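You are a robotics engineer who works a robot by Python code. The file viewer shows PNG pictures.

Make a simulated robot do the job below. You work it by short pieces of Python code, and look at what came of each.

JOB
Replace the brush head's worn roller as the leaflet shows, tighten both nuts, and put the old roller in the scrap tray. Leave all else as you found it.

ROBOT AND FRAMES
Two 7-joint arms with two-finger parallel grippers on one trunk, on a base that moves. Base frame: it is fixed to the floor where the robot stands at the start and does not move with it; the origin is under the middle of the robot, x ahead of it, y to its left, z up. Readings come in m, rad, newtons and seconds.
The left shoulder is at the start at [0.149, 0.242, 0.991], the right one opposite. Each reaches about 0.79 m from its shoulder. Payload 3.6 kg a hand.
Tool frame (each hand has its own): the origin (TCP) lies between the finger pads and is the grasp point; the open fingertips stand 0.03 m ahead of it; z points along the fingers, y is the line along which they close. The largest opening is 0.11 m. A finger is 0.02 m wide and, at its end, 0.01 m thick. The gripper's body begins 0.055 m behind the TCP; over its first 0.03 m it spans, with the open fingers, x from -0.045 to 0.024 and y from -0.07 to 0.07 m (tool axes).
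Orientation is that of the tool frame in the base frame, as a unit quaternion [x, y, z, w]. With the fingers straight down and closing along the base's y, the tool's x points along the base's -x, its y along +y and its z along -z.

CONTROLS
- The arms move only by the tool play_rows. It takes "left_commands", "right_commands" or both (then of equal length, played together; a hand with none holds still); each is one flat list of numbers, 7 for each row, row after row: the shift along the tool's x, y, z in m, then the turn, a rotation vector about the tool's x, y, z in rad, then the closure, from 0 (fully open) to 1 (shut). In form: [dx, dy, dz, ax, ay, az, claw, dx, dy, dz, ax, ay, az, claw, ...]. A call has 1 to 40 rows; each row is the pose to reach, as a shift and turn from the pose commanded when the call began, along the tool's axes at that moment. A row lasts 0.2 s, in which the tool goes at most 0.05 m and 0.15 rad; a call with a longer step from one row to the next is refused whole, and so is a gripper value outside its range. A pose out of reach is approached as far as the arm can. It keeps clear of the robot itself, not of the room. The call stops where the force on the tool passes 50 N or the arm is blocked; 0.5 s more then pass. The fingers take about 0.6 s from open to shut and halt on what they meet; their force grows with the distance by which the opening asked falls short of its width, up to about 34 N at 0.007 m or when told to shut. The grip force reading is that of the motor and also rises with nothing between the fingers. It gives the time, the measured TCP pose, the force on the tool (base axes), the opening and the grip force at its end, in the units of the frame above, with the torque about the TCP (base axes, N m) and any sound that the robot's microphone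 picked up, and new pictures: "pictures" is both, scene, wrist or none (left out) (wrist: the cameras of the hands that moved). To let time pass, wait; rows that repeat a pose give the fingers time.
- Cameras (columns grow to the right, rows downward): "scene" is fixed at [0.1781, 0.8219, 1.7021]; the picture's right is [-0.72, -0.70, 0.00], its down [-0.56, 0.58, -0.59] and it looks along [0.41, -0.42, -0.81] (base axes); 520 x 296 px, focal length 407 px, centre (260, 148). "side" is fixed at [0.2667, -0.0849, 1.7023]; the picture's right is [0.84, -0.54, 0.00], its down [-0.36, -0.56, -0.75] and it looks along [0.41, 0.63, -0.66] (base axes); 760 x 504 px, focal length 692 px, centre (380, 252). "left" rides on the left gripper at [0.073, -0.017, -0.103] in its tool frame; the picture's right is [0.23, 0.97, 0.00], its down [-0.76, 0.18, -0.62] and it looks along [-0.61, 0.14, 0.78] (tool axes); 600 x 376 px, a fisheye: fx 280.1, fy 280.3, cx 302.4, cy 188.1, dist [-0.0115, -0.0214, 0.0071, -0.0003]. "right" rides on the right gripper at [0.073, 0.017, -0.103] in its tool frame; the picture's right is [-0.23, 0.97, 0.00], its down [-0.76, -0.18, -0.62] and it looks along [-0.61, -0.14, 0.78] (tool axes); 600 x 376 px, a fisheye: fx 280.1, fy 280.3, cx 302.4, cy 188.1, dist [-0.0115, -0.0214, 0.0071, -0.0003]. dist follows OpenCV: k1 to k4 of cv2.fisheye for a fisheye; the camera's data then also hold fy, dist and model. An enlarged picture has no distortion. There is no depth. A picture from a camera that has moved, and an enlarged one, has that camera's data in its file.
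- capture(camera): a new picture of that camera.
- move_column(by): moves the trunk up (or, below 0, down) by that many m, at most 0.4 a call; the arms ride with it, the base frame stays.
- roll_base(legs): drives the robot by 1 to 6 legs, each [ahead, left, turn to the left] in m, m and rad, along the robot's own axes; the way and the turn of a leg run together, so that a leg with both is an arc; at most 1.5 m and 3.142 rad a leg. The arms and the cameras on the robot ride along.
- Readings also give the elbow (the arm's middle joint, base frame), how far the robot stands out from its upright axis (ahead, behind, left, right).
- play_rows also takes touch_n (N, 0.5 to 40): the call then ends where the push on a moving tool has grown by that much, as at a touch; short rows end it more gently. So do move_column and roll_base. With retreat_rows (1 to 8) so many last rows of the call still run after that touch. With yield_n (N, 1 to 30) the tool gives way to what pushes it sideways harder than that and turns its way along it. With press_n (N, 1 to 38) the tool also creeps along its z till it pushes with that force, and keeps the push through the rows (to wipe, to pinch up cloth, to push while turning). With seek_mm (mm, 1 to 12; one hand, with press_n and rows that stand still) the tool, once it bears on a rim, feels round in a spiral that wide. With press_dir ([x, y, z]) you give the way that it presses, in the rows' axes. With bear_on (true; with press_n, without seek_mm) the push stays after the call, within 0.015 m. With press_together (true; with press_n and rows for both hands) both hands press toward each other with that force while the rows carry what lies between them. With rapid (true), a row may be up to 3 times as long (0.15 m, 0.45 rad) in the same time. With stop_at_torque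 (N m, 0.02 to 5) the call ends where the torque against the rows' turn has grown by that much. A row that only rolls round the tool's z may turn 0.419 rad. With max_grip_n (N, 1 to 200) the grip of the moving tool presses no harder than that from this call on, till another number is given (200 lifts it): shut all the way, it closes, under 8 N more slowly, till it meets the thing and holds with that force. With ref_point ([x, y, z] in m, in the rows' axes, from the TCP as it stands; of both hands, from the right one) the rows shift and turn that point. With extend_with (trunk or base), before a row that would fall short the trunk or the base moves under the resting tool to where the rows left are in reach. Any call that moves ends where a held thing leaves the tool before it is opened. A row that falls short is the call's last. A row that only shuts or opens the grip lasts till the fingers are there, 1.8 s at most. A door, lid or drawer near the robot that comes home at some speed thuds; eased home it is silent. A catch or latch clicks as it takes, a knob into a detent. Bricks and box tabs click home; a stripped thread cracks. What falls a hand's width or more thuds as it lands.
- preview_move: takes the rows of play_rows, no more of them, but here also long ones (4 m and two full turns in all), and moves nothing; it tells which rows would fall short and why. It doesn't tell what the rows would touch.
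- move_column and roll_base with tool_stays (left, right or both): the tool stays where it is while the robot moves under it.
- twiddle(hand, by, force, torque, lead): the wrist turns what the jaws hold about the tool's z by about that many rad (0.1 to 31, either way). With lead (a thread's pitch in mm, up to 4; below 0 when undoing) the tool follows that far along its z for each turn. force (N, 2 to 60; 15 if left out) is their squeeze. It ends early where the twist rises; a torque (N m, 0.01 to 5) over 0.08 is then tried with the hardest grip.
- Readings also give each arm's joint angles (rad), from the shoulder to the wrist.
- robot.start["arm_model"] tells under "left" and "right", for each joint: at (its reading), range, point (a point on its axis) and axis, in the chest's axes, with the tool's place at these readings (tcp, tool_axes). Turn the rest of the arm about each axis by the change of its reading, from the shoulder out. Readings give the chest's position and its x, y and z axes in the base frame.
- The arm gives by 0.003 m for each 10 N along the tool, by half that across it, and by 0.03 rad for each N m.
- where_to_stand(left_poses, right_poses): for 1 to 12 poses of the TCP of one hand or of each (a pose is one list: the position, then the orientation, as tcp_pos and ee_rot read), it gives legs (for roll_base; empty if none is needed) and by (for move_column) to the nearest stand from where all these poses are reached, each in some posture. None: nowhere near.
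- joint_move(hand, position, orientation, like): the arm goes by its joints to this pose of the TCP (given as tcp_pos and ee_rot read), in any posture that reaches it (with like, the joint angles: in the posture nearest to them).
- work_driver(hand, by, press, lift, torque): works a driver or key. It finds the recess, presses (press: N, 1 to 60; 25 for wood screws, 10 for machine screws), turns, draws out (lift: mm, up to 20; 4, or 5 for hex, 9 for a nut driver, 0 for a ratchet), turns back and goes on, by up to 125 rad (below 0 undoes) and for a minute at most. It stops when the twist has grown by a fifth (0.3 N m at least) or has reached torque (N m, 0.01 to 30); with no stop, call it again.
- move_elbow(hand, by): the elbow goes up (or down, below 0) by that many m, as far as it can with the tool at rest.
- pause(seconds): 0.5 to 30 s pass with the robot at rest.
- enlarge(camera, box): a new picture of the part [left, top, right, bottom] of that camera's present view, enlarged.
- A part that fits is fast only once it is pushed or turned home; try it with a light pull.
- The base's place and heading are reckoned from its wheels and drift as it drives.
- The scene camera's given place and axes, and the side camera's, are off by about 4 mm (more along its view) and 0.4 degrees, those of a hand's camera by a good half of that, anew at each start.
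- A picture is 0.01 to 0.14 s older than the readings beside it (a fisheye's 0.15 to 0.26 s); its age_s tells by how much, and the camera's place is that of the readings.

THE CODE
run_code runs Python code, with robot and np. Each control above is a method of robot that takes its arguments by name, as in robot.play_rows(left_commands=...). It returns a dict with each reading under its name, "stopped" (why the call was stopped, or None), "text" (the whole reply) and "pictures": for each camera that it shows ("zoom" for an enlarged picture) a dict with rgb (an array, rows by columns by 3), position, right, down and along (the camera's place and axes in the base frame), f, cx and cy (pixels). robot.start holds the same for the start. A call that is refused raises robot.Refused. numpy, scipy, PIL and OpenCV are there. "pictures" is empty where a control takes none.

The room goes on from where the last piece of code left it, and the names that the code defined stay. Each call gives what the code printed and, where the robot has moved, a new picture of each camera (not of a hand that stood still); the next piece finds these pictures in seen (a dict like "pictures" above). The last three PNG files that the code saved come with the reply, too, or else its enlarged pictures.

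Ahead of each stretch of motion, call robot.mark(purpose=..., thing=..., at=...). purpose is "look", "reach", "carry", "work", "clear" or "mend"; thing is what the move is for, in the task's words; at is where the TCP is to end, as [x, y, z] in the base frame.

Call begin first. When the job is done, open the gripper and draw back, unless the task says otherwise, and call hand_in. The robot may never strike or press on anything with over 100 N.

Request:
begin()

```text
The code runs in /workdir/runs/start0.
t: 0.0
left_tcp_pos: [0.2323, 0.4884, 1.0744]
left_ee_rot: [-0.001, 1.0, 0.0, -0.001]
left_contact_force: [-0.2, 0.1, 0.3]
left_torque: [0.0, 0.05, -0.01]
left_opening: 0.1099
left_gripper_force: 0.1
left_joint angles: [2.545, 0.005, 0.941, 1.976, -0.054, 2.25, 0.054]
left_elbow: [0.3947, 0.2676, 1.1811]
right_tcp_pos: [0.3441, 0.0649, 1.0732]
right_ee_rot: [0.0, 1.0, 0.0, -0.001]
right_contact_force: [-0.8, -0.3, -0.6]
right_torque: [-0.04, 0.02, -0.03]
right_opening: 0.1098
right_gripper_force: 0.1
right_joint angles: [2.627, 0.0, -1.285, 1.637, -1.616, 2.175, -2.096]
right_elbow: [0.3875, -0.2114, 1.1938]
trunk travel left (down, up): [-0.111, 0.652]
robot x, y, heading: [-0.0009, 0.0002, 0.002]
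stands out: [0.476, 0.27, 0.56, 0.301]
chest position: [0.1308, -0.0001, 0.9969]
chest axes: [[0.9315, -0.0001, -0.3638], [0.0, 1.0, -0.0002], [0.3638, 0.0002, 0.9315]]
at 0 s; pictures: scene, right, left, side
```

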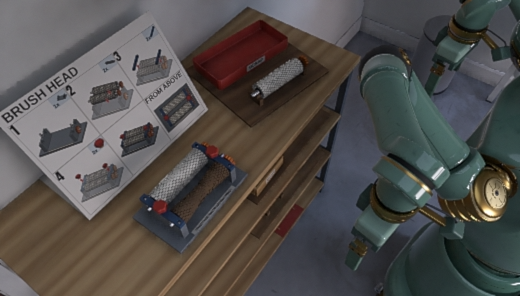

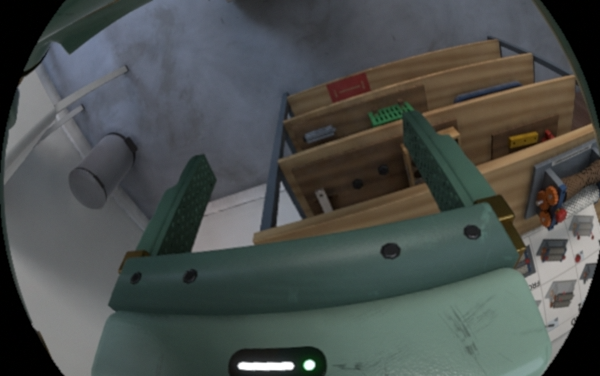

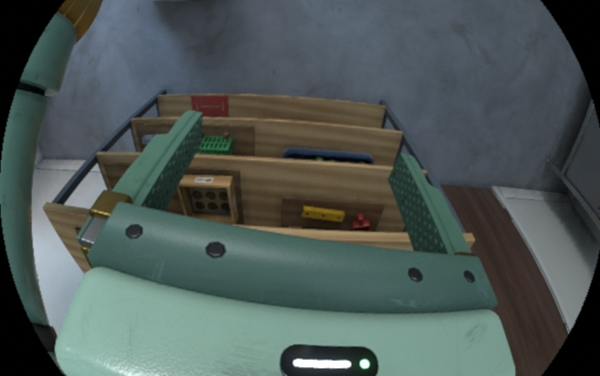

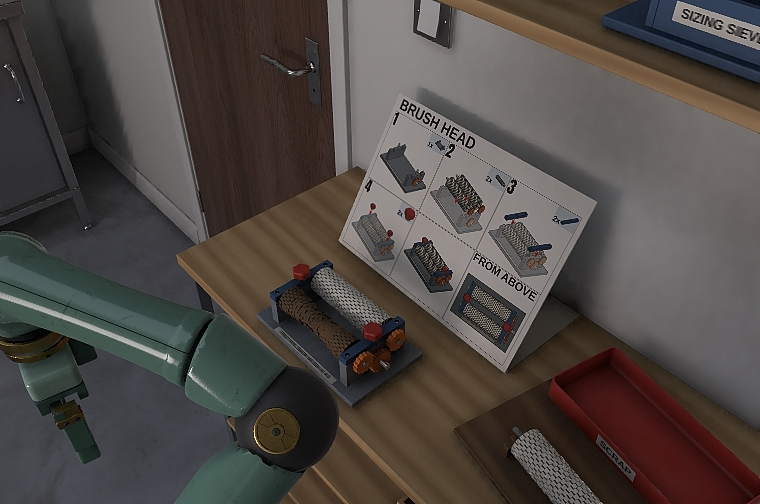

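```python
from PIL import Image
import cv2
def save(p,name): Image.fromarray(p['rgb']).save(name)
Z={}
def zoom(cam,box,name):
    r=robot.enlarge(camera=cam,box=box); p=r['pictures']['zoom']; Z[name]=p; save(p,name+'.png'); print(name,p['rgb'].shape,{k:v for k,v in p.items() if k!='rgb'}); return p
zoom('side',[335,85,605,375],'leaf_side')
zoom('scene',[0,5,215,220],'leaf_scene')
zoom('side',[250,250,430,410],'head_side')
print(robot.start.keys())
print(robot.start['arm_model'])
```

```text
leaf_side (504, 760, 3) {'position': array([ 0.2667, -0.0849,  1.7023]), 'right': array([ 0.8401, -0.5424,  0.    ]), 'down': array([-0.3586, -0.5553, -0.7504]), 'along': array([ 0.407 ,  0.6304, -0.661 ]), 'f': 1203.3, 'cx': 223.6, 'cy': 290.2, 'age_s': 0.075}
leaf_scene (296, 520, 3) {'position': array([0.1781, 0.8219, 1.7021]), 'right': array([-0.7173, -0.6967,  0.    ]), 'down': array([-0.5637,  0.5804, -0.5876]), 'along': array([ 0.4094, -0.4215, -0.8091]), 'f': 559.8, 'cx': 358.0, 'cy': 196.9, 'age_s': 0.077}
head_side (504, 760, 3) {'position': array([ 0.2667, -0.0849,  1.7023]), 'right': array([ 0.8401, -0.5424,  0.    ]), 'down': array([-0.3586, -0.5553, -0.7504]), 'along': array([ 0.407 ,  0.6304, -0.661 ]), 'f': 2180.9, 'cx': 506.0, 'cy': 6.3, 'age_s': 0.075}
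dict_keys(['stopped', 'text', 't', 'left_tcp_pos', 'left_ee_rot', 'left_contact_force', 'left_torque', 'left_opening', 'left_gripper_force', 'left_joint angles', 'left_elbow', 'right_tcp_pos', 'right_ee_rot', 'right_contact_force', 'right_torque', 'right_opening', 'right_gripper_force', 'right_joint angles', 'right_elbow', 'trunk travel left (down, up)', 'robot x, y, heading', 'stands out', 'chest position', 'chest axes', 'pictures', 'arm_model'])
{'left': {'at': [2.54539, 0.00524, 0.94003, 1.97659, -0.05463, 2.24921, 0.05358], 'range': [[-1.15192, 2.96706], [-0.40143, 2.56563], [-2.56563, 2.56563], [0.03491, 2.51327], [-2.86234, 2.86234], [-2.86234, 2.86234], [-3.00197, 3.00197]], 'point': [[0.0193, 0.1735, 0.0001], [0.0193, 0.2415, 0.0001], [0.0718, 0.242, 0.0776], [0.18, 0.2667, 0.268], [0.1274, 0.3443, 0.2915], [-0.0042, 0.4892, 0.2865], [0.0158, 0.4892, 0.2352]], 'axis': [[0.0001, -1.0, -0.0002], [-0.8278, -0.0001, 0.561], [-0.5609, -0.0052, -0.8278], [-0.6668, -0.5898, 0.4555], [0.6722, -0.7399, 0.0259], [-0.2251, -0.8648, 0.4489], [-0.3639, -0.0001, 0.9315]], 'slides': [False, False, False, False, False, False, False], 'tcp': [0.0649, 0.4893, 0.1095], 'tool_axes': [[-0.9315, -0.0001, -0.3638], [-0.0001, 1.0, 0.0001], [0.3639, 0.0001, -0.9315]]}, 'right': {'at': [2.62707, -0.00017, -1.28491, 1.63625, -1.61548, 2.17451, -2.09649], 'range': [[-1.15192, 2.96706], [-0.40143, 2.56563], [-2.56563, 2.56563], [0.03491, 2.51327], [-2.86234, 2.86234], [-2.86234, 2.86234], [-3.00197, 3.00197]], 'point': [[0.0193, -0.1738, 0.0001], [0.0193, -0.2419, 0.0001], [0.0653, -0.2419, 0.0816], [0.1655, -0.2139, 0.2758], [0.1537, -0.1238, 0.3089], [0.0994, 0.0637, 0.3248], [0.1194, 0.0637, 0.2736]], 'axis': [[0.0001, -1.0, -0.0002], [0.8709, 0.0001, -0.4915], [0.4915, 0.0001, 0.8709], [-0.8355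, -0.2821, 0.4716], [-0.2773, 0.9573, 0.0813], [-0.5168, 0.4353, -0.7371], [0.3622, 0.0007, -0.9321]], 'slides': [False, False, False, False, False, False, False], 'tcp': [0.1683, 0.0638, 0.1477], 'tool_axes': [[-0.9321, 0.0006, -0.3623], [0.0003, 1.0, 0.0009], [0.3622, 0.0007, -0.9321]]}}
at 0 s; pictures: leaf_side.png, leaf_scene.png, head_side.png
```

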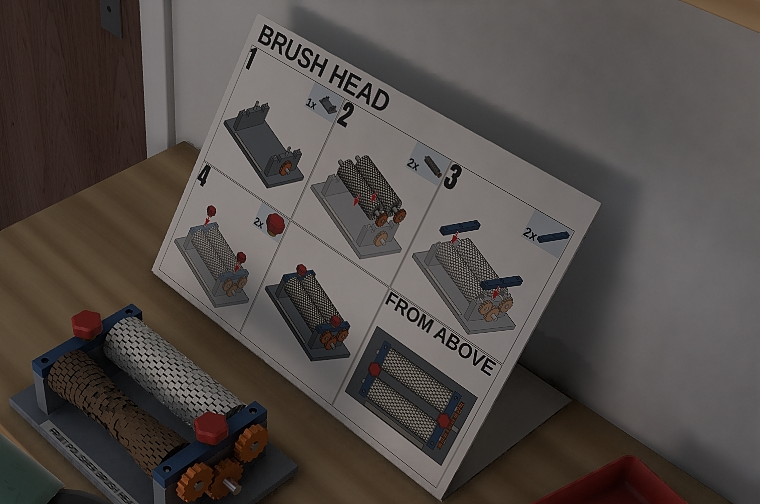

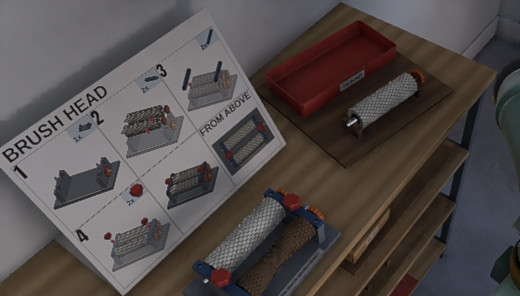

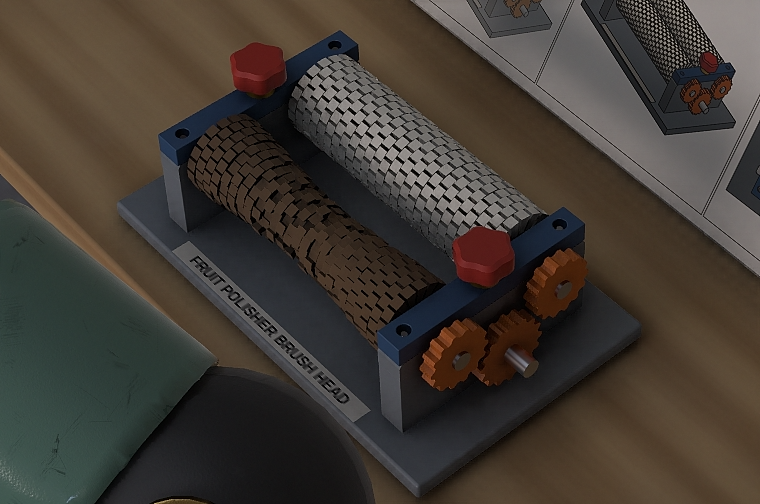

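```python
zoom('side',[370,125,460,205],'l1')
zoom('side',[420,160,510,240],'l2')
zoom('side',[480,195,585,285],'l3')
```

```text
l1 (504, 760, 3) {'position': array([ 0.2667, -0.0849,  1.7023]), 'right': array([ 0.8401, -0.5424,  0.    ]), 'down': array([-0.3586, -0.5553, -0.7504]), 'along': array([ 0.407 ,  0.6304, -0.661 ]), 'f': 4361.9, 'cx': 159.5, 'cy': 800.1, 'age_s': 0.075}
l2 (504, 760, 3) {'position': array([ 0.2667, -0.0849,  1.7023]), 'right': array([ 0.8401, -0.5424,  0.    ]), 'down': array([-0.3586, -0.5553, -0.7504]), 'along': array([ 0.407 ,  0.6304, -0.661 ]), 'f': 4361.9, 'cx': -155.5, 'cy': 579.6, 'age_s': 0.075}
l3 (504, 760, 3) {'position': array([ 0.2667, -0.0849,  1.7023]), 'right': array([ 0.8401, -0.5424,  0.    ]), 'down': array([-0.3586, -0.5553, -0.7504]), 'along': array([ 0.407 ,  0.6304, -0.661 ]), 'f': 3877.2, 'cx': -474.0, 'cy': 319.2, 'age_s': 0.075}
at 0 s; pictures: l1.png, l2.png, l3.png
```

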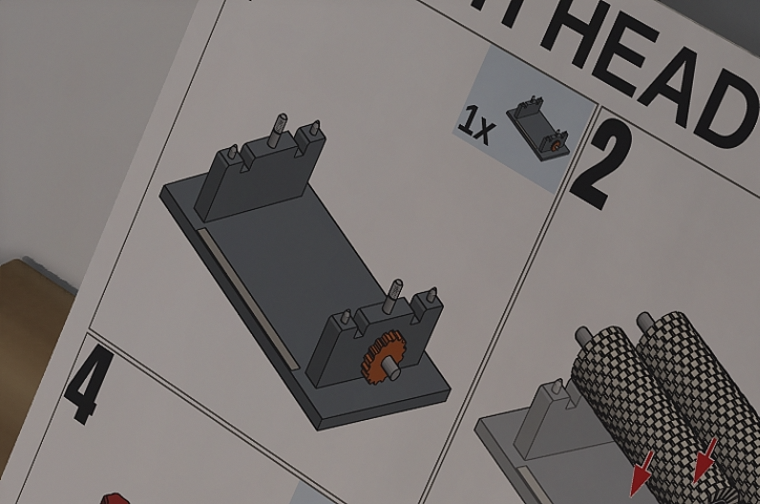

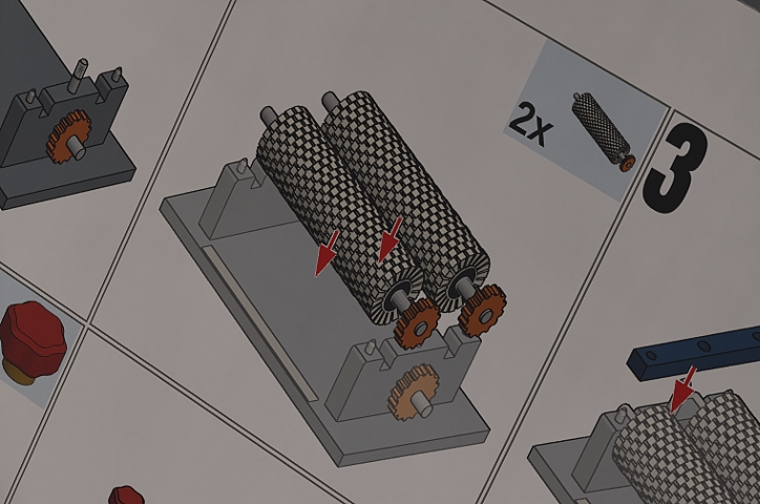

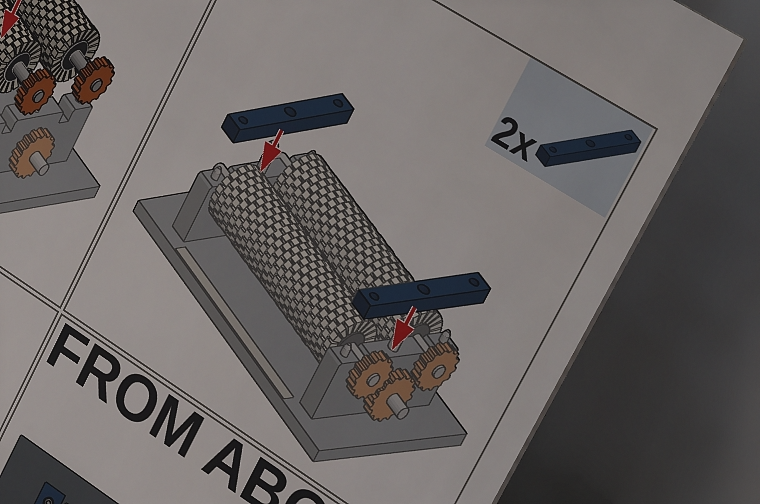

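```python
zoom('side',[340,190,430,270],'l4')
zoom('side',[390,225,480,305],'l5')
zoom('side',[440,265,540,355],'l6')
```

```text
l4 (504, 760, 3) {'position': array([ 0.2667, -0.0849,  1.7023]), 'right': array([ 0.8401, -0.5424,  0.    ]), 'down': array([-0.3586, -0.5553, -0.7504]), 'along': array([ 0.407 ,  0.6304, -0.661 ]), 'f': 4361.9, 'cx': 348.5, 'cy': 390.6, 'age_s': 0.075}
l5 (504, 760, 3) {'position': array([ 0.2667, -0.0849,  1.7023]), 'right': array([ 0.8401, -0.5424,  0.    ]), 'down': array([-0.3586, -0.5553, -0.7504]), 'along': array([ 0.407 ,  0.6304, -0.661 ]), 'f': 4361.9, 'cx': 33.5, 'cy': 170.1, 'age_s': 0.075}
l6 (504, 760, 3) {'position': array([ 0.2667, -0.0849,  1.7023]), 'right': array([ 0.8401, -0.5424,  0.    ]), 'down': array([-0.3586, -0.5553, -0.7504]), 'along': array([ 0.407 ,  0.6304, -0.661 ]), 'f': 3877.2, 'cx': -236.0, 'cy': -72.8, 'age_s': 0.075}
at 0 s; pictures: l4.png, l5.png, l6.png
```

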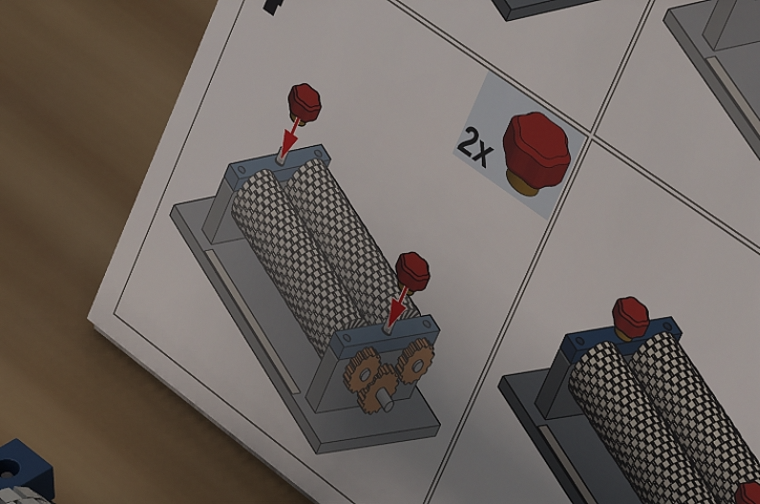

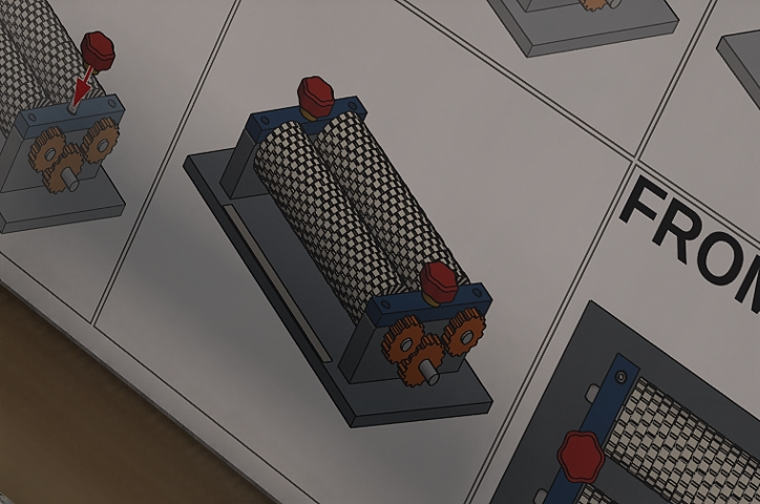

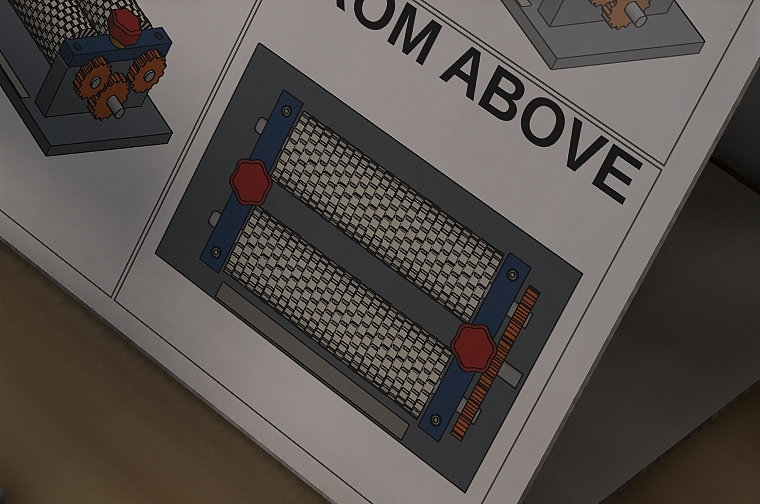

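```python
zoom('scene',[125,135,255,255],'head_scene')
zoom('scene',[230,40,330,115],'new_scene')
zoom('side',[450,340,760,504],'new_side')
```

```text
head_scene (296, 520, 3) {'position': array([0.1781, 0.8219, 1.7021]), 'right': array([-0.7173, -0.6967,  0.    ]), 'down': array([-0.5637,  0.5804, -0.5876]), 'along': array([ 0.4094, -0.4215, -0.8091]), 'f': 1003.0, 'cx': 432.7, 'cy': 32.1, 'age_s': 0.077}
new_scene (296, 520, 3) {'position': array([0.1781, 0.8219, 1.7021]), 'right': array([-0.7173, -0.6967,  0.    ]), 'down': array([-0.5637,  0.5804, -0.5876]), 'along': array([ 0.4094, -0.4215, -0.8091]), 'f': 1604.8, 'cx': 181.1, 'cy': 426.2, 'age_s': 0.077}
new_side (504, 760, 3) {'position': array([ 0.2667, -0.0849,  1.7023]), 'right': array([ 0.8401, -0.5424,  0.    ]), 'down': array([-0.3586, -0.5553, -0.7504]), 'along': array([ 0.407 ,  0.6304, -0.661 ]), 'f': 1697.4, 'cx': -171.6, 'cy': -113.8, 'age_s': 0.075}
at 0 s; pictures: head_scene.png, new_scene.png, new_side.png
```

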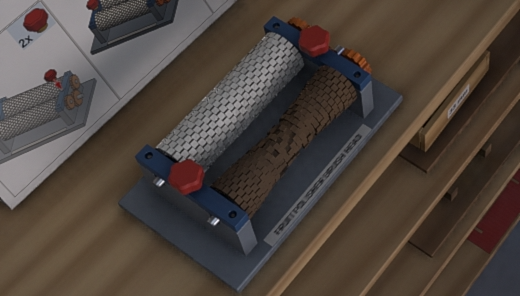

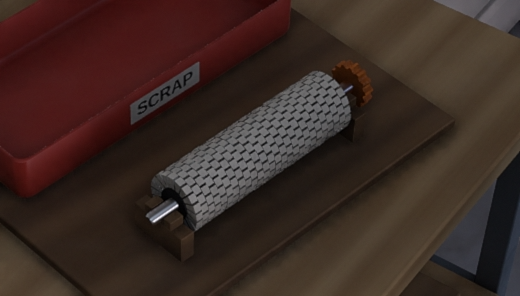

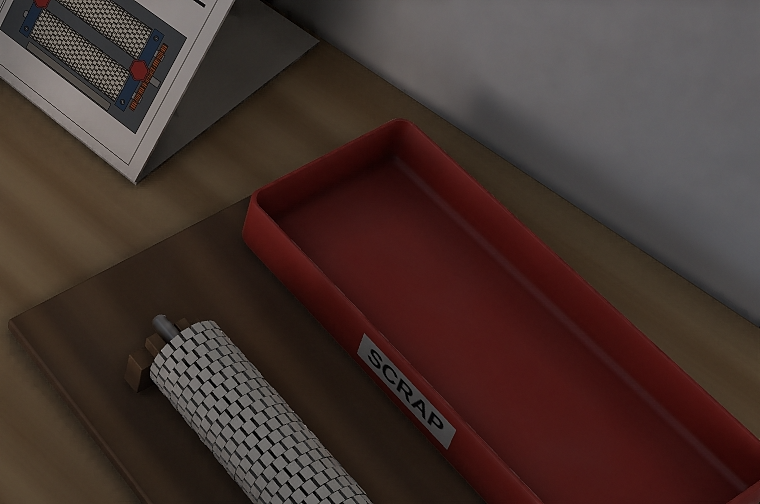

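```python
def up(name,s=2,gain=1.6):
    im=Z[name]['rgb'].astype(float)*gain
    im=np.clip(im,0,255).astype(np.uint8)
    im=cv2.resize(im,None,fx=s,fy=s,interpolation=cv2.INTER_CUBIC)
    Image.fromarray(im).save(name+'.png')
def zoom(cam,box,name,s=1,gain=1.5):
    r=robot.enlarge(camera=cam,box=box); p=r['pictures']['zoom']; Z[name]=p; up(name,s,gain); print(name,p['rgb'].shape,p['f'],p['cx'],p['cy']); return p
zoom('scene',[128,180,204,240],'scL',2)
zoom('scene',[178,132,254,192],'scR',2)
zoom('side',[250,250,360,330],'sdL',1.5)
```

```text
scL (296, 520, 3) 2006.0 723.7 -157.9
scR (296, 520, 3) 2006.0 477.1 78.9
sdL (504, 760, 3) 4361.9 852.5 12.6
at 0 s; pictures: scL.png, scR.png, sdL.png
```

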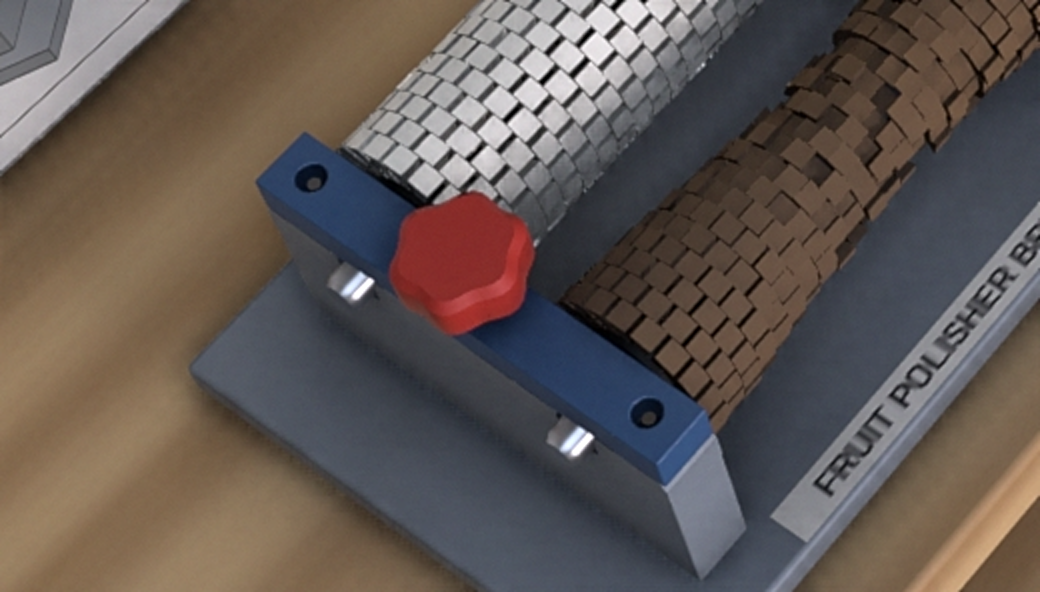

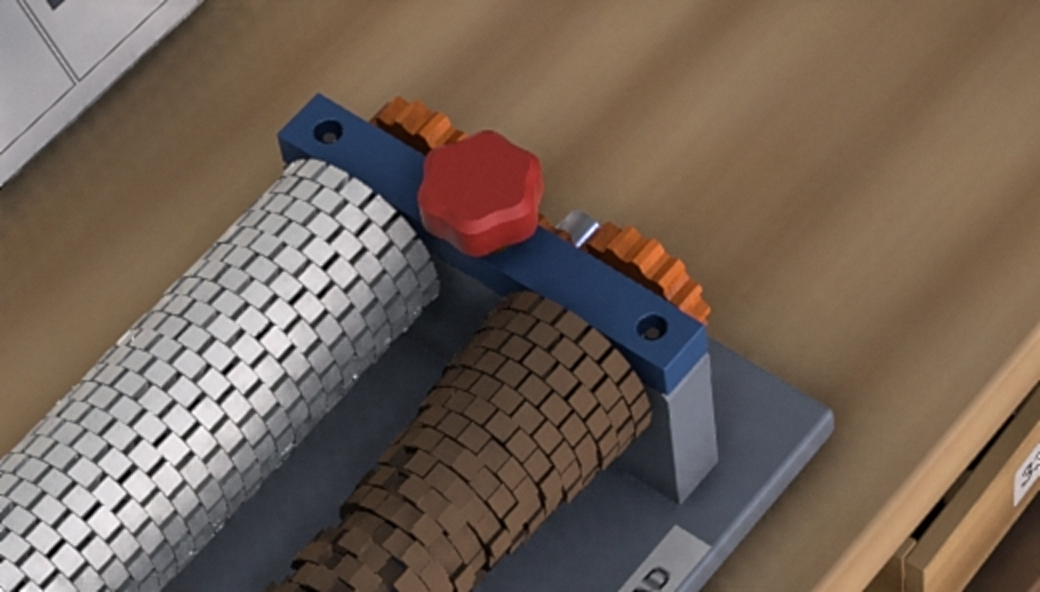

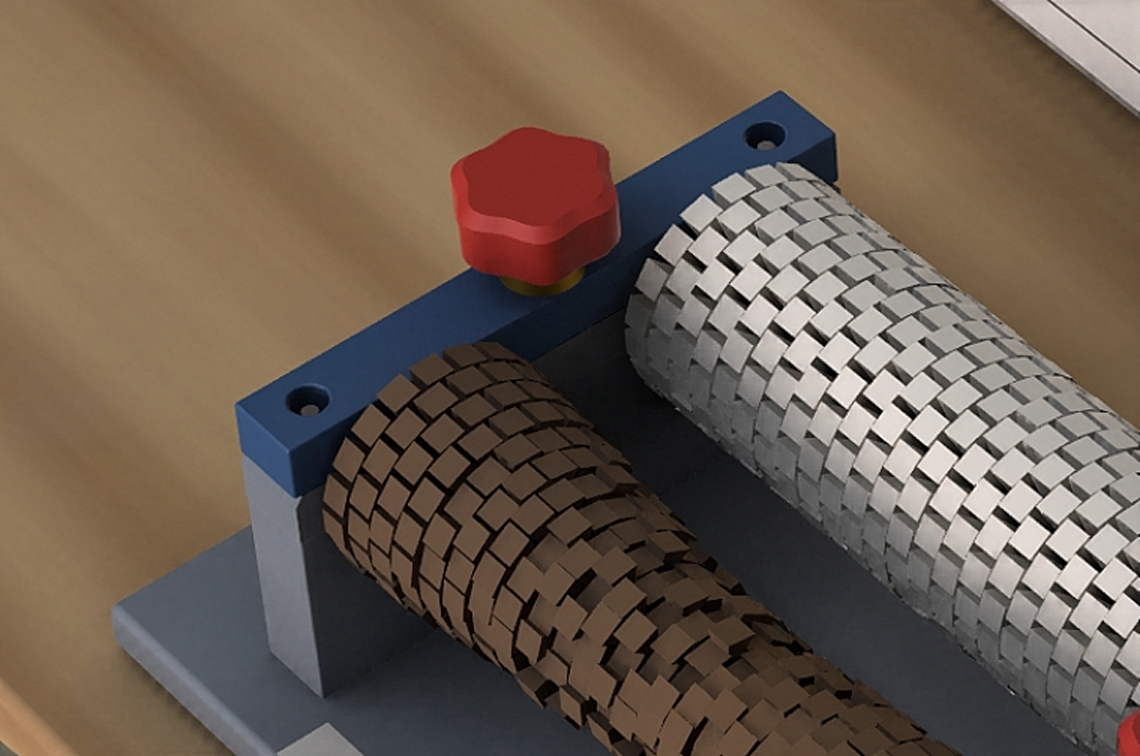

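```python
zoom('side',[320,305,430,410],'sdR',1.5)
Z['side0']=robot.start['pictures']['side']; Z['scene0']=robot.start['pictures']['scene']
up('side0',1.5,1.5); up('scene0',2.5,1.4)
```

```text
sdR (504, 760, 3) 3323.3 404.0 -254.4
at 0 s; pictures: sdR.png, side0.png, scene0.png
```

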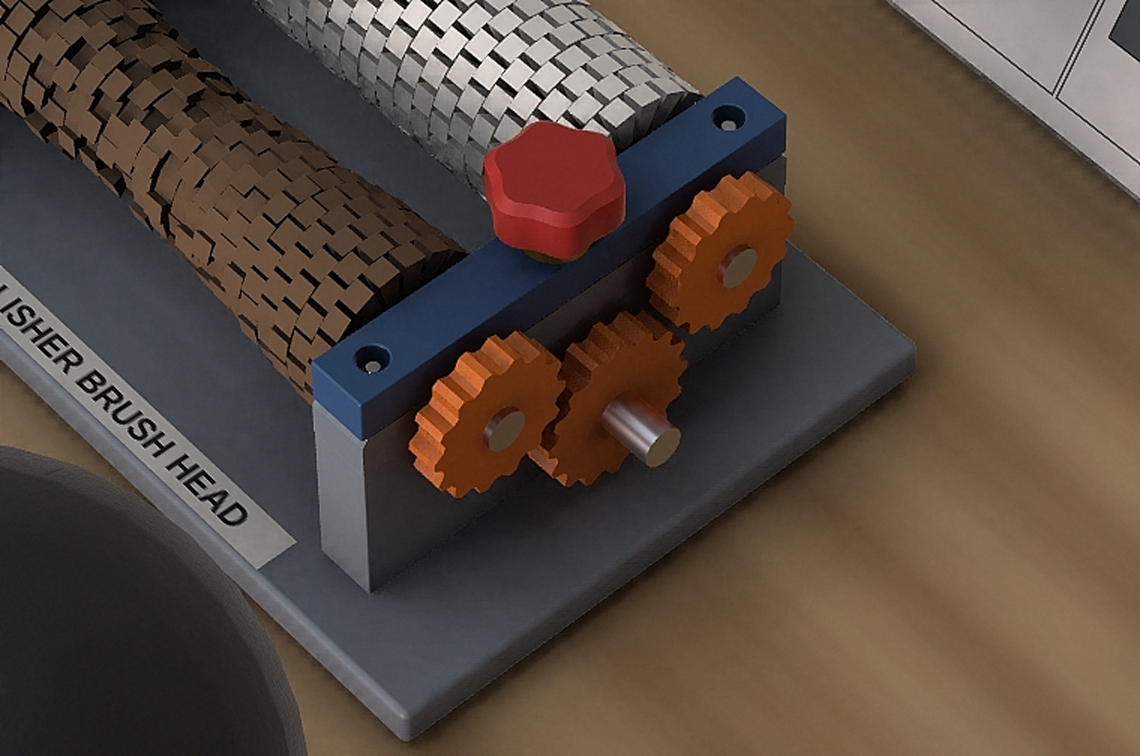

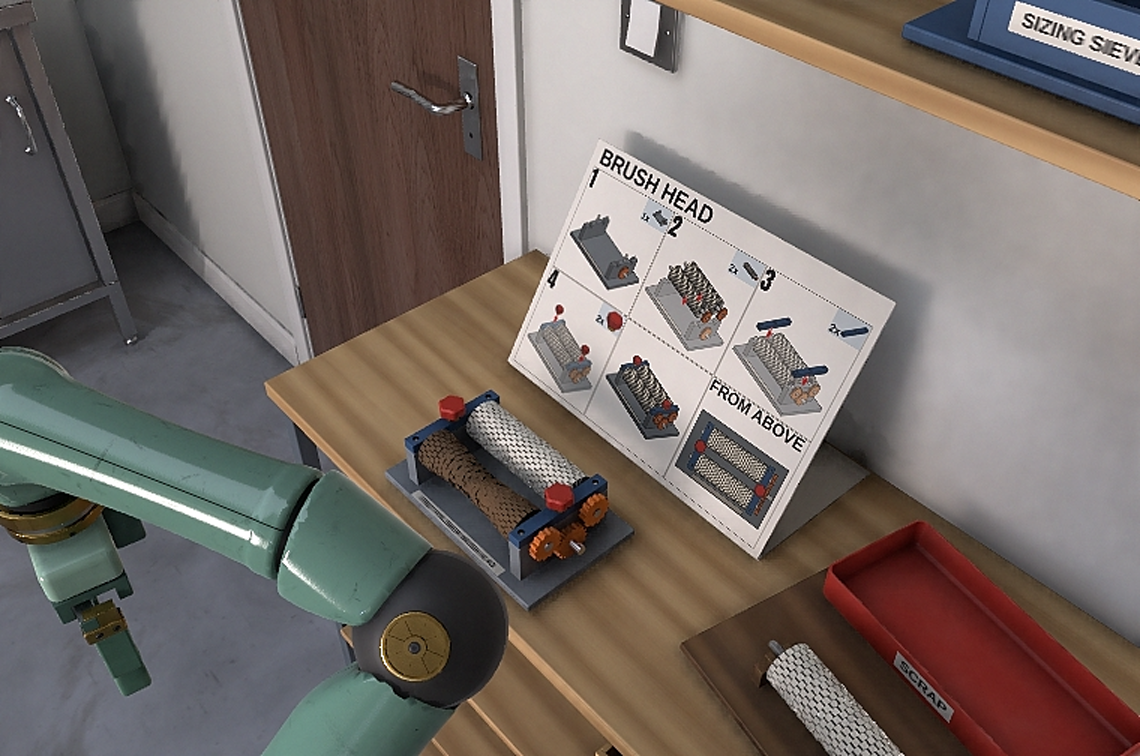

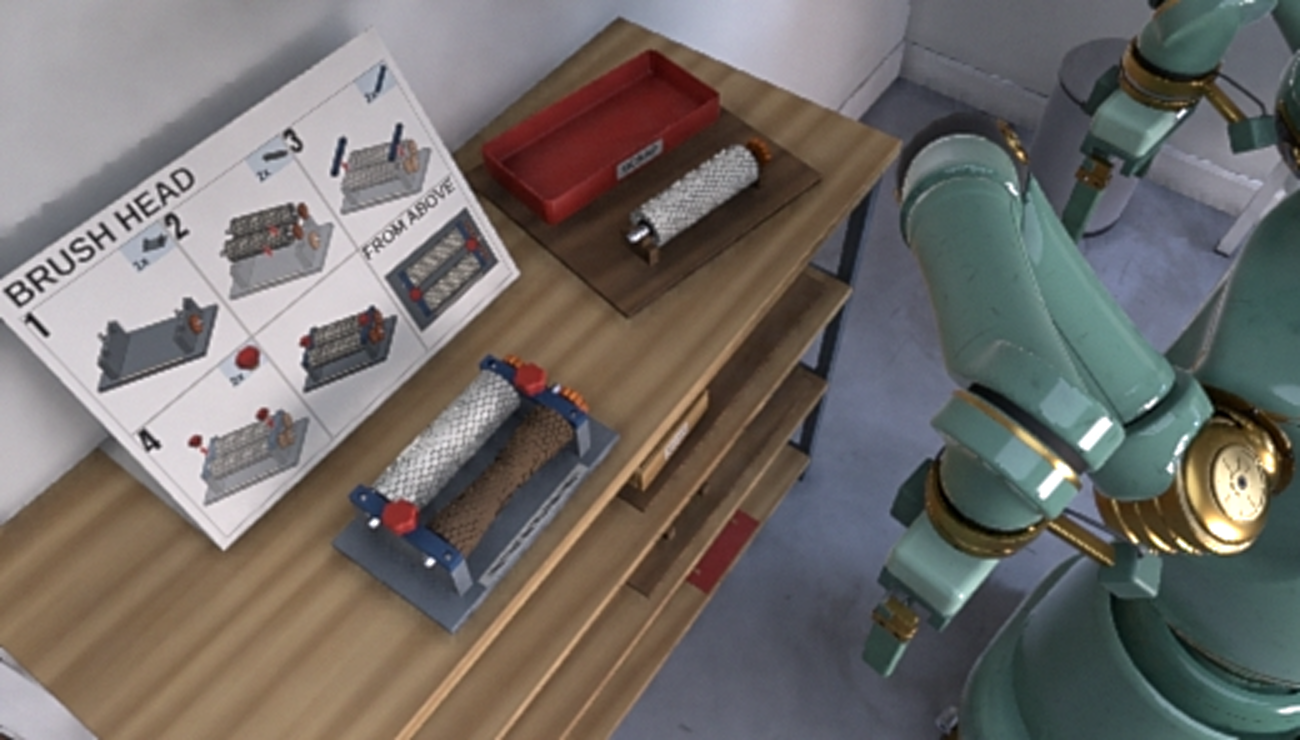

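```python
np.set_printoptions(precision=4,suppress=True,linewidth=160)
SC={'scL':2,'scR':2,'sdL':1.5,'sdR':1.5,'side0':1.5,'scene0':2.5}
def ray(name,u,v,s=None):
    p=Z[name]; s=SC.get(name,1) if s is None else s
    u=u/s; v=v/s
    d=np.array(p['along'])+np.array(p['right'])*(u-p['cx'])/p['f']+np.array(p['down'])*(v-p['cy'])/p['f']
    return np.array(p['position'],float),d/np.linalg.norm(d)
def tri(*rays):
    A=np.zeros((3,3));b=np.zeros(3)
    for o,d in rays:
        M=np.eye(3)-np.outer(d,d);A+=M;b+=M@o
    x=np.linalg.solve(A,b)
    return x,[float(np.round(np.linalg.norm(np.cross(x-o,d))*1000,1)) for o,d in rays]
def onz(r,z):
    o,d=r; return o+d*(z-o[2])/d[2]
obs={
'L_hole_near':[('scL',647,412),('sdL',308,399)],
'L_hole_far':[('scL',311,179),('sdL',765,135)],
'L_nut':[('scL',460,247),('sdL',532,178)],
'R_hole_near':[('scR',652,327),('sdR',372,358)],
'R_hole_far':[('scR',328,132),('sdR',729,117)],
'R_nut':[('scR',481,177),('sdR',553,168)],
'L_near_out':[('scL',659,469),('sdL',236,405)],
'L_near_in':[('scL',708,415),('sdL',289,452)],
'L_far_out':[('scL',257,181),('sdL',781,90)],
'L_far_in':[('scL',304,132),('sdL',835,133)],
'R_near_in':[('scR',664,370),('sdR',312,361)],
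'R_near_out':[('scR',706,327),('sdR',361,404)],
'R_far_in':[('scR',278,133),('sdR',738,76)],
'R_far_out':[('scR',319,93),('sdR',786,114)],
'R_post_bot_out':[('scR',717,461),('sdR',371,593)],
'R_post_bot_in':[('scR',680,503),('sdR',322,550)],
'L_post_bot_out':[('scL',701,579),('sdL',272,653)],
'L_post_bot_in':[('scL',745,528),('sdL',323,697)],
'plate_R_near':[('scR',832,412),('sdR',406,716)],
'mat_corner':[('scene0',628,316),('side0',682,647)],
'tray_nl':[('scene0',548,205),('side0',830,567)],
'tray_fl':[('scene0',485,150),('side0',920,522)],
'leaf_br':[('scene0',520,275),('side0',756,557)],
'leaf_bl':[('scene0',224,549),('side0',509,361)],
'leaf_tr':[('scene0',372,28),('side0',896,301)],
'newshaft':[('new_scene',151,217),('new_side',159,320)],
}
P={}
for k,o in obs.items():
    P[k],e=tri(*[ray(*a) for a in o]); print(k,P[k],e)
for a,b in [('L_hole_near','L_hole_far'),('R_hole_near','R_hole_far'),('L_nut','R_nut'),('L_hole_near','R_hole_near'),('L_hole_far','R_hole_far'),('L_near_out','L_far_out'),('L_near_out','L_near_in')]:
    d=P[b]-P[a]; print(a,b,d,np.linalg.norm(d),np.degrees(np.arctan2(d[1],d[0])))
```

```text
L_hole_near [0.56   0.6704 0.9194] [2.6, 2.6]
L_hole_far [0.6577 0.6864 0.9193] [2.2, 2.2]
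L_nut [0.6085 0.6778 0.9404] [2.4, 2.4]
R_hole_near [0.5885 0.4983 0.9183] [2.5, 2.5]
R_hole_far [0.6865 0.5141 0.9184] [2.1, 2.1]
R_nut [0.637  0.506  0.9393] [2.3, 2.3]
L_near_out [0.5491 0.6767 0.9181] [2.2, 2.2]
L_near_in [0.5514 0.6616 0.9182] [2.0, 2.0]
L_far_out [0.6659 0.6951 0.9195] [2.1, 2.1]
L_far_in [0.6686 0.6803 0.9191] [2.2, 2.2]
R_near_in [0.5779 0.5044 0.918 ] [2.5, 2.5]
R_near_out [0.5802 0.4892 0.9179] [2.1, 2.1]
R_far_in [0.6947 0.5229 0.9186] [2.2, 2.2]
R_far_out [0.697  0.508  0.9186] [2.1, 2.1]
R_post_bot_out [0.5805 0.4889 0.857 ] [2.5, 2.5]
R_post_bot_in [0.5776 0.5039 0.8577] [2.8, 2.8]
L_post_bot_out [0.5494 0.676  0.858 ] [3.0, 3.0]
L_post_bot_in [0.5519 0.6613 0.8583] [2.7, 2.7]
plate_R_near [0.5708 0.4587 0.856 ] [2.5, 2.5]
mat_corner [0.6735 0.343  0.8492] [2.9, 2.9]
tray_nl [0.8286 0.3155 0.8912] [0.3, 0.3]
tray_fl [0.9452 0.3074 0.8933] [1.0, 1.0]
leaf_br [0.8011 0.3863 0.852 ] [1.0, 1.0]
leaf_bl [0.7452 0.7963 0.8518] [1.7, 1.7]
leaf_tr [0.9514 0.4074 1.1077] [0.1, 0.1]
newshaft [0.7285 0.2827 0.8853] [2.6, 2.6]
L_hole_near L_hole_far [ 0.0977  0.016  -0.0001] 0.09901767765740951 9.308979196413118
R_hole_near R_hole_far [0.098  0.0159 0.    ] 0.09923730329130437 9.201298660120196
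L_nut R_nut [ 0.0286 -0.1719 -0.0011] 0.174222851743386 -80.5627437922261
L_hole_near R_hole_near [ 0.0285 -0.1721 -0.0011] 0.17447059254550135 -80.60633015089543
L_hole_far R_hole_far [ 0.0287 -0.1723 -0.0009] 0.17465640478670064 -80.53439546762274
L_near_out L_far_out [0.1168 0.0183 0.0013] 0.11820485088349951 8.918594995580143
L_near_out L_near_in [ 0.0024 -0.0152  0.0001] 0.015364990293206171 -81.19388797382501
at 0 s; pictures: none, as the robot has not moved
```

```python
from scipy.spatial.transform import Rotation as Rot, Slerp
from scipy.optimize import least_squares
# refine relative calibration: small rot+shift for each fixed camera, with priors, keeping bar tops level
def camR(p): return np.array([p['right'],p['down'],p['along']],float).T
def ortho(R):
    U,_,Vt=np.linalg.svd(R); return U@Vt
CAM0={c:(np.array(robot.start['pictures'][c]['position'],float),ortho(camR(robot.start['pictures'][c]))) for c in ('scene','side')}
def which(name):
    p=np.array(Z[name]['position'])
    for c in CAM0:
        if np.linalg.norm(p-CAM0[c][0])<1e-3: return c
    return None
def cams(x): return {c:(CAM0[c][0]+x[6*i:6*i+3],Rot.from_rotvec(x[6*i+3:6*i+6]).as_matrix()@CAM0[c][1]) for i,c in enumerate(('scene','side'))}
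CAM=cams(np.zeros(12))
def pose_of(name,C=None):
    c=which(name)
    if c: return (C or CAM)[c]
    p=Z[name]; return np.array(p['position'],float),ortho(camR(p))
def proj(name,X,C=None):
    p=Z[name]; o,R=pose_of(name,C); q=(np.atleast_2d(X)-o)@R; s=SC.get(name,1)
    return np.squeeze(np.c_[p['f']*q[:,0]/q[:,2]+p['cx'],p['f']*q[:,1]/q[:,2]+p['cy']]*s)
def ray(name,u,v,C=None):
    p=Z[name]; s=SC.get(name,1); o,R=pose_of(name,C)
    d=R@np.array([(u/s-p['cx'])/p['f'],(v/s-p['cy'])/p['f'],1]); return o,d/np.linalg.norm(d)
keys=list(obs)
def res(x):
    C=cams(x); r=[]; Q={}
    for k in keys:
        rs=[ray(*a,C=C) for a in obs[k]]; X,_=tri(*rs); Q[k]=X
        n=np.cross(rs[0][1],rs[1][1]); n/=np.linalg.norm(n)
        r.append(n@(rs[0][0]-rs[1][0])/(0.0003 if k[:2] in('L_','R_') else 0.0015))
    tops=[Q[k][2] for k in keys if 'hole' in k or '_near_' in k or '_far_' in k]
    r+=list((np.array(tops)-np.mean(tops))/0.0004)
    r+=list(x/np.array([.004]*3+[.007]*3+[.004]*3+[.007]*3))
    return np.array(r)
sol=least_squares(res,np.zeros(12)); print(sol.x); CAM=cams(sol.x); xcal=sol.x
for k,o in obs.items():
    P[k],e=tri(*[ray(*a) for a in o]); print(k,P[k],e)
HC=np.mean([P[k] for k in keys if 'hole' in k],0)
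d=(P['L_hole_near']+P['L_hole_far']-P['R_hole_near']-P['R_hole_far'])/2
HY=np.arctan2(-d[0],d[1]); print(HC,np.degrees(HY),np.linalg.norm(d))
def Rz(a): return Rot.from_euler('z',a).as_matrix()
def toH(X): return (np.array(X)-HC)@Rz(HY)
def fromH(X): return np.array(X)@Rz(HY).T+HC
for k in keys: print(k,toH(P[k])*1000)
```

```text
[-0.0012 -0.001   0.0038 -0.0034  0.0087 -0.0032  0.0012  0.001  -0.0038  0.0037  0.005  -0.0005]
L_hole_near [0.5526 0.6663 0.9238] [0.2, 0.2]
L_hole_far [0.6496 0.682  0.9233] [0.0, 0.0]
L_nut [0.6009 0.6736 0.9443] [0.1, 0.1]
R_hole_near [0.5802 0.4947 0.9234] [0.2, 0.2]
R_hole_far [0.6773 0.5103 0.9231] [0.0, 0.0]
R_nut [0.6285 0.5023 0.9439] [0.1, 0.1]
L_near_out [0.5418 0.6726 0.9225] [0.3, 0.3]
L_near_in [0.5441 0.6575 0.9227] [0.5, 0.5]
L_far_out [0.6576 0.6906 0.9234] [0.1, 0.1]
L_far_in [0.6603 0.6759 0.9231] [0.0, 0.0]
R_near_in [0.5697 0.5009 0.9232] [0.1, 0.1]
R_near_out [0.5719 0.4858 0.9231] [0.3, 0.3]
R_far_in [0.6855 0.519  0.9232] [0.1, 0.1]
R_far_out [0.6876 0.5043 0.9233] [0.0, 0.0]
R_post_bot_out [0.5716 0.4855 0.8631] [0.1, 0.1]
R_post_bot_in [0.5688 0.5004 0.8637] [0.2, 0.2]
L_post_bot_out [0.5415 0.6718 0.8632] [0.3, 0.3]
L_post_bot_in [0.5439 0.6572 0.8636] [0.1, 0.1]
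plate_R_near [0.5618 0.4555 0.8624] [0.2, 0.2]
mat_corner [0.6628 0.3405 0.8562] [0.5, 0.5]
tray_nl [0.8161 0.313  0.8972] [1.4, 1.4]
tray_fl [0.9312 0.305  0.8988] [0.5, 0.5]
leaf_br [0.7892 0.3833 0.8581] [1.0, 1.0]
leaf_bl [0.7358 0.791  0.8562] [0.7, 0.7]
leaf_tr [0.9408 0.4039 1.1094] [0.8, 0.8]
newshaft [0.7171 0.2806 0.892 ] [0.5, 0.5]
[0.6149 0.5883 0.9234] 9.14508318027783 0.1737883166565839
L_hole_near [-49.1046  86.849    0.415 ]
L_hole_far [49.1046 86.9391 -0.1236]
L_nut [-0.2879 86.3895 20.8821]
R_hole_near [-49.1674 -86.8898   0.0519]
R_hole_far [ 49.1674 -86.8982  -0.3433]
R_nut [ -0.2801 -87.1019  20.5555]
L_near_out [-58.8073  94.841   -0.8442]
L_near_in [-58.9595  79.526   -0.7173]
L_far_out [58.4463 94.1418  0.0082]
L_far_in [58.7358 79.2229 -0.3042]
R_near_in [-58.5038 -79.1665  -0.2319]
R_near_out [-58.8074 -94.4222  -0.2679]
R_far_in [ 58.6434 -79.6235  -0.1599]
R_far_out [ 58.453  -94.5549  -0.1136]
R_post_bot_out [-59.098  -94.6272 -60.3008]
R_post_bot_in [-59.473  -79.5102 -59.6836]
L_post_bot_out [-59.2258  94.0703 -60.1687]
L_post_bot_in [-59.169  79.245 -59.819]
plate_R_near [ -73.5134 -122.7269  -60.9843]
mat_corner [   7.8692 -252.3296  -67.1921]
tray_nl [ 154.9249 -303.8077  -26.233 ]
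tray_fl [ 267.2682 -330.0321  -24.6392]
leaf_br [ 139.4616 -230.1637  -65.278 ]
leaf_bl [151.5646 180.9233 -67.198 ]
leaf_tr [ 292.3992 -233.872   185.9745]
newshaft [  51.9733 -320.0429  -31.3993]
at 0 s; pictures: none, as the robot has not moved
```

```python
def onH(r,axis,val):
    o,d=r; oh=toH(o); dh=d@Rz(HY); t=(val-oh[axis])/dh[axis]; return (oh+t*dh)*1000
print('gear shaft ends', [ (v,onH(ray('sdR',507,429),1,v),onH(ray('sdR',740,267),1,v)) for v in (-0.108,-0.110,-0.112)])
print('L shaft ends', [ (v,onH(ray('scL',341,289),1,v),onH(ray('scL',562,446),1,v)) for v in (0.099,0.101,0.103)])
print('bar bottom',onH(ray('sdR',363,440),1,-0.0945),onH(ray('sdL',295,497),1,0.0795))
print('plate bottom',onH(ray('sdR',408,743),1,-0.124))
print('table edge',[onH(ray('side0',*p),2,-0.068) for p in [(266,384),(512,628),(640,756),(536,251)]],[onH(ray('scene0',*p),2,-0.068) for p in [(901,141),(620,18),(398,738),(0,526)]])
def circ(c,r,ax,n=48):
    t=np.linspace(0,2*np.pi,n+1); X=np.tile(np.array(c,float),(n+1,1)); a,b=[i for i in range(3) if i!=ax]
    X[:,a]+=r*np.cos(t); X[:,b]+=r*np.sin(t); return X
def overlay(name,curves,out=None,gain=1.5):
    s=SC.get(name,1); im=np.clip(Z[name]['rgb'].astype(float)*gain,0,255).astype(np.uint8)
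    im=np.ascontiguousarray(cv2.resize(im,None,fx=s,fy=s,interpolation=cv2.INTER_CUBIC))
    for X,col in curves:
        uv=np.atleast_2d(proj(name,X))-0.5
        if len(uv)==1: cv2.circle(im,tuple((uv[0]*16).astype(int)),48,col,1,cv2.LINE_AA,4)
        else: cv2.polylines(im,[(uv*16).astype(np.int32)],False,col,1,cv2.LINE_AA,4)
    Image.fromarray(im).save((out or name+'_ov')+'.png')
G=(0,255,0);Y=(255,255,0);Cy=(0,255,255)
cur=[]
for u in(-0.031,0.031):
    for v in(-0.075,0.075): cur.append((fromH(circ([u,v,-0.018],0.023,1)),G))
    cur.append((fromH(circ([u,-0.107,-0.018],0.020,1)),Cy))
for v in(-0.087,0.087):
    cur+= [(fromH(circ([0,v,0.019],0.016,2)),Y),(fromH(circ([0,v,0.007],0.016,2)),Y),(fromH(circ([0,v,0],0.008,2)),Cy)]
for n in('sdL','sdR','scL'): overlay(n,cur)
```

```text
gear shaft ends [(-0.108, array([ -32.0882, -108.    ,  -17.3532]), array([  32.7959, -108.    ,  -17.7074])), (-0.11, array([ -33.7557, -110.    ,  -14.187 ]), array([  30.8692, -110.    ,  -14.5398])), (-0.112, array([ -35.4231, -112.    ,  -11.0207]), array([  28.9426, -112.    ,  -11.3721]))]
L shaft ends [(0.099, array([ 32.8186,  99.    , -15.1537]), array([-32.221,  99.   , -15.51 ])), (0.101, array([ 28.5414, 101.    ,  -7.1879]), array([-35.8487, 101.    ,  -7.5407])), (0.103, array([ 24.2641, 103.    ,   0.7779]), array([-39.4765, 103.    ,   0.4287]))]
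bar bottom [-58.6055 -94.5    -11.2162] [-58.6909  79.5    -11.1413]
plate bottom [ -74.1834 -124.      -67.963 ]
table edge [array([-94.2545, 349.291 , -68.    ]), array([ -97.9422, -127.0223,  -68.    ]), array([ -99.9902, -303.7787,  -68.    ]), array([335.6711, 343.0605, -68.    ])] [array([-105.4589, -672.9124,  -68.    ]), array([ 322.9771, -673.5751,  -68.    ]), array([-94.6785, 214.4384, -68.    ]), array([337.7036, 283.4663, -68.    ])]
at 0 s; pictures: sdL_ov.png, sdR_ov.png, scL_ov.png
```

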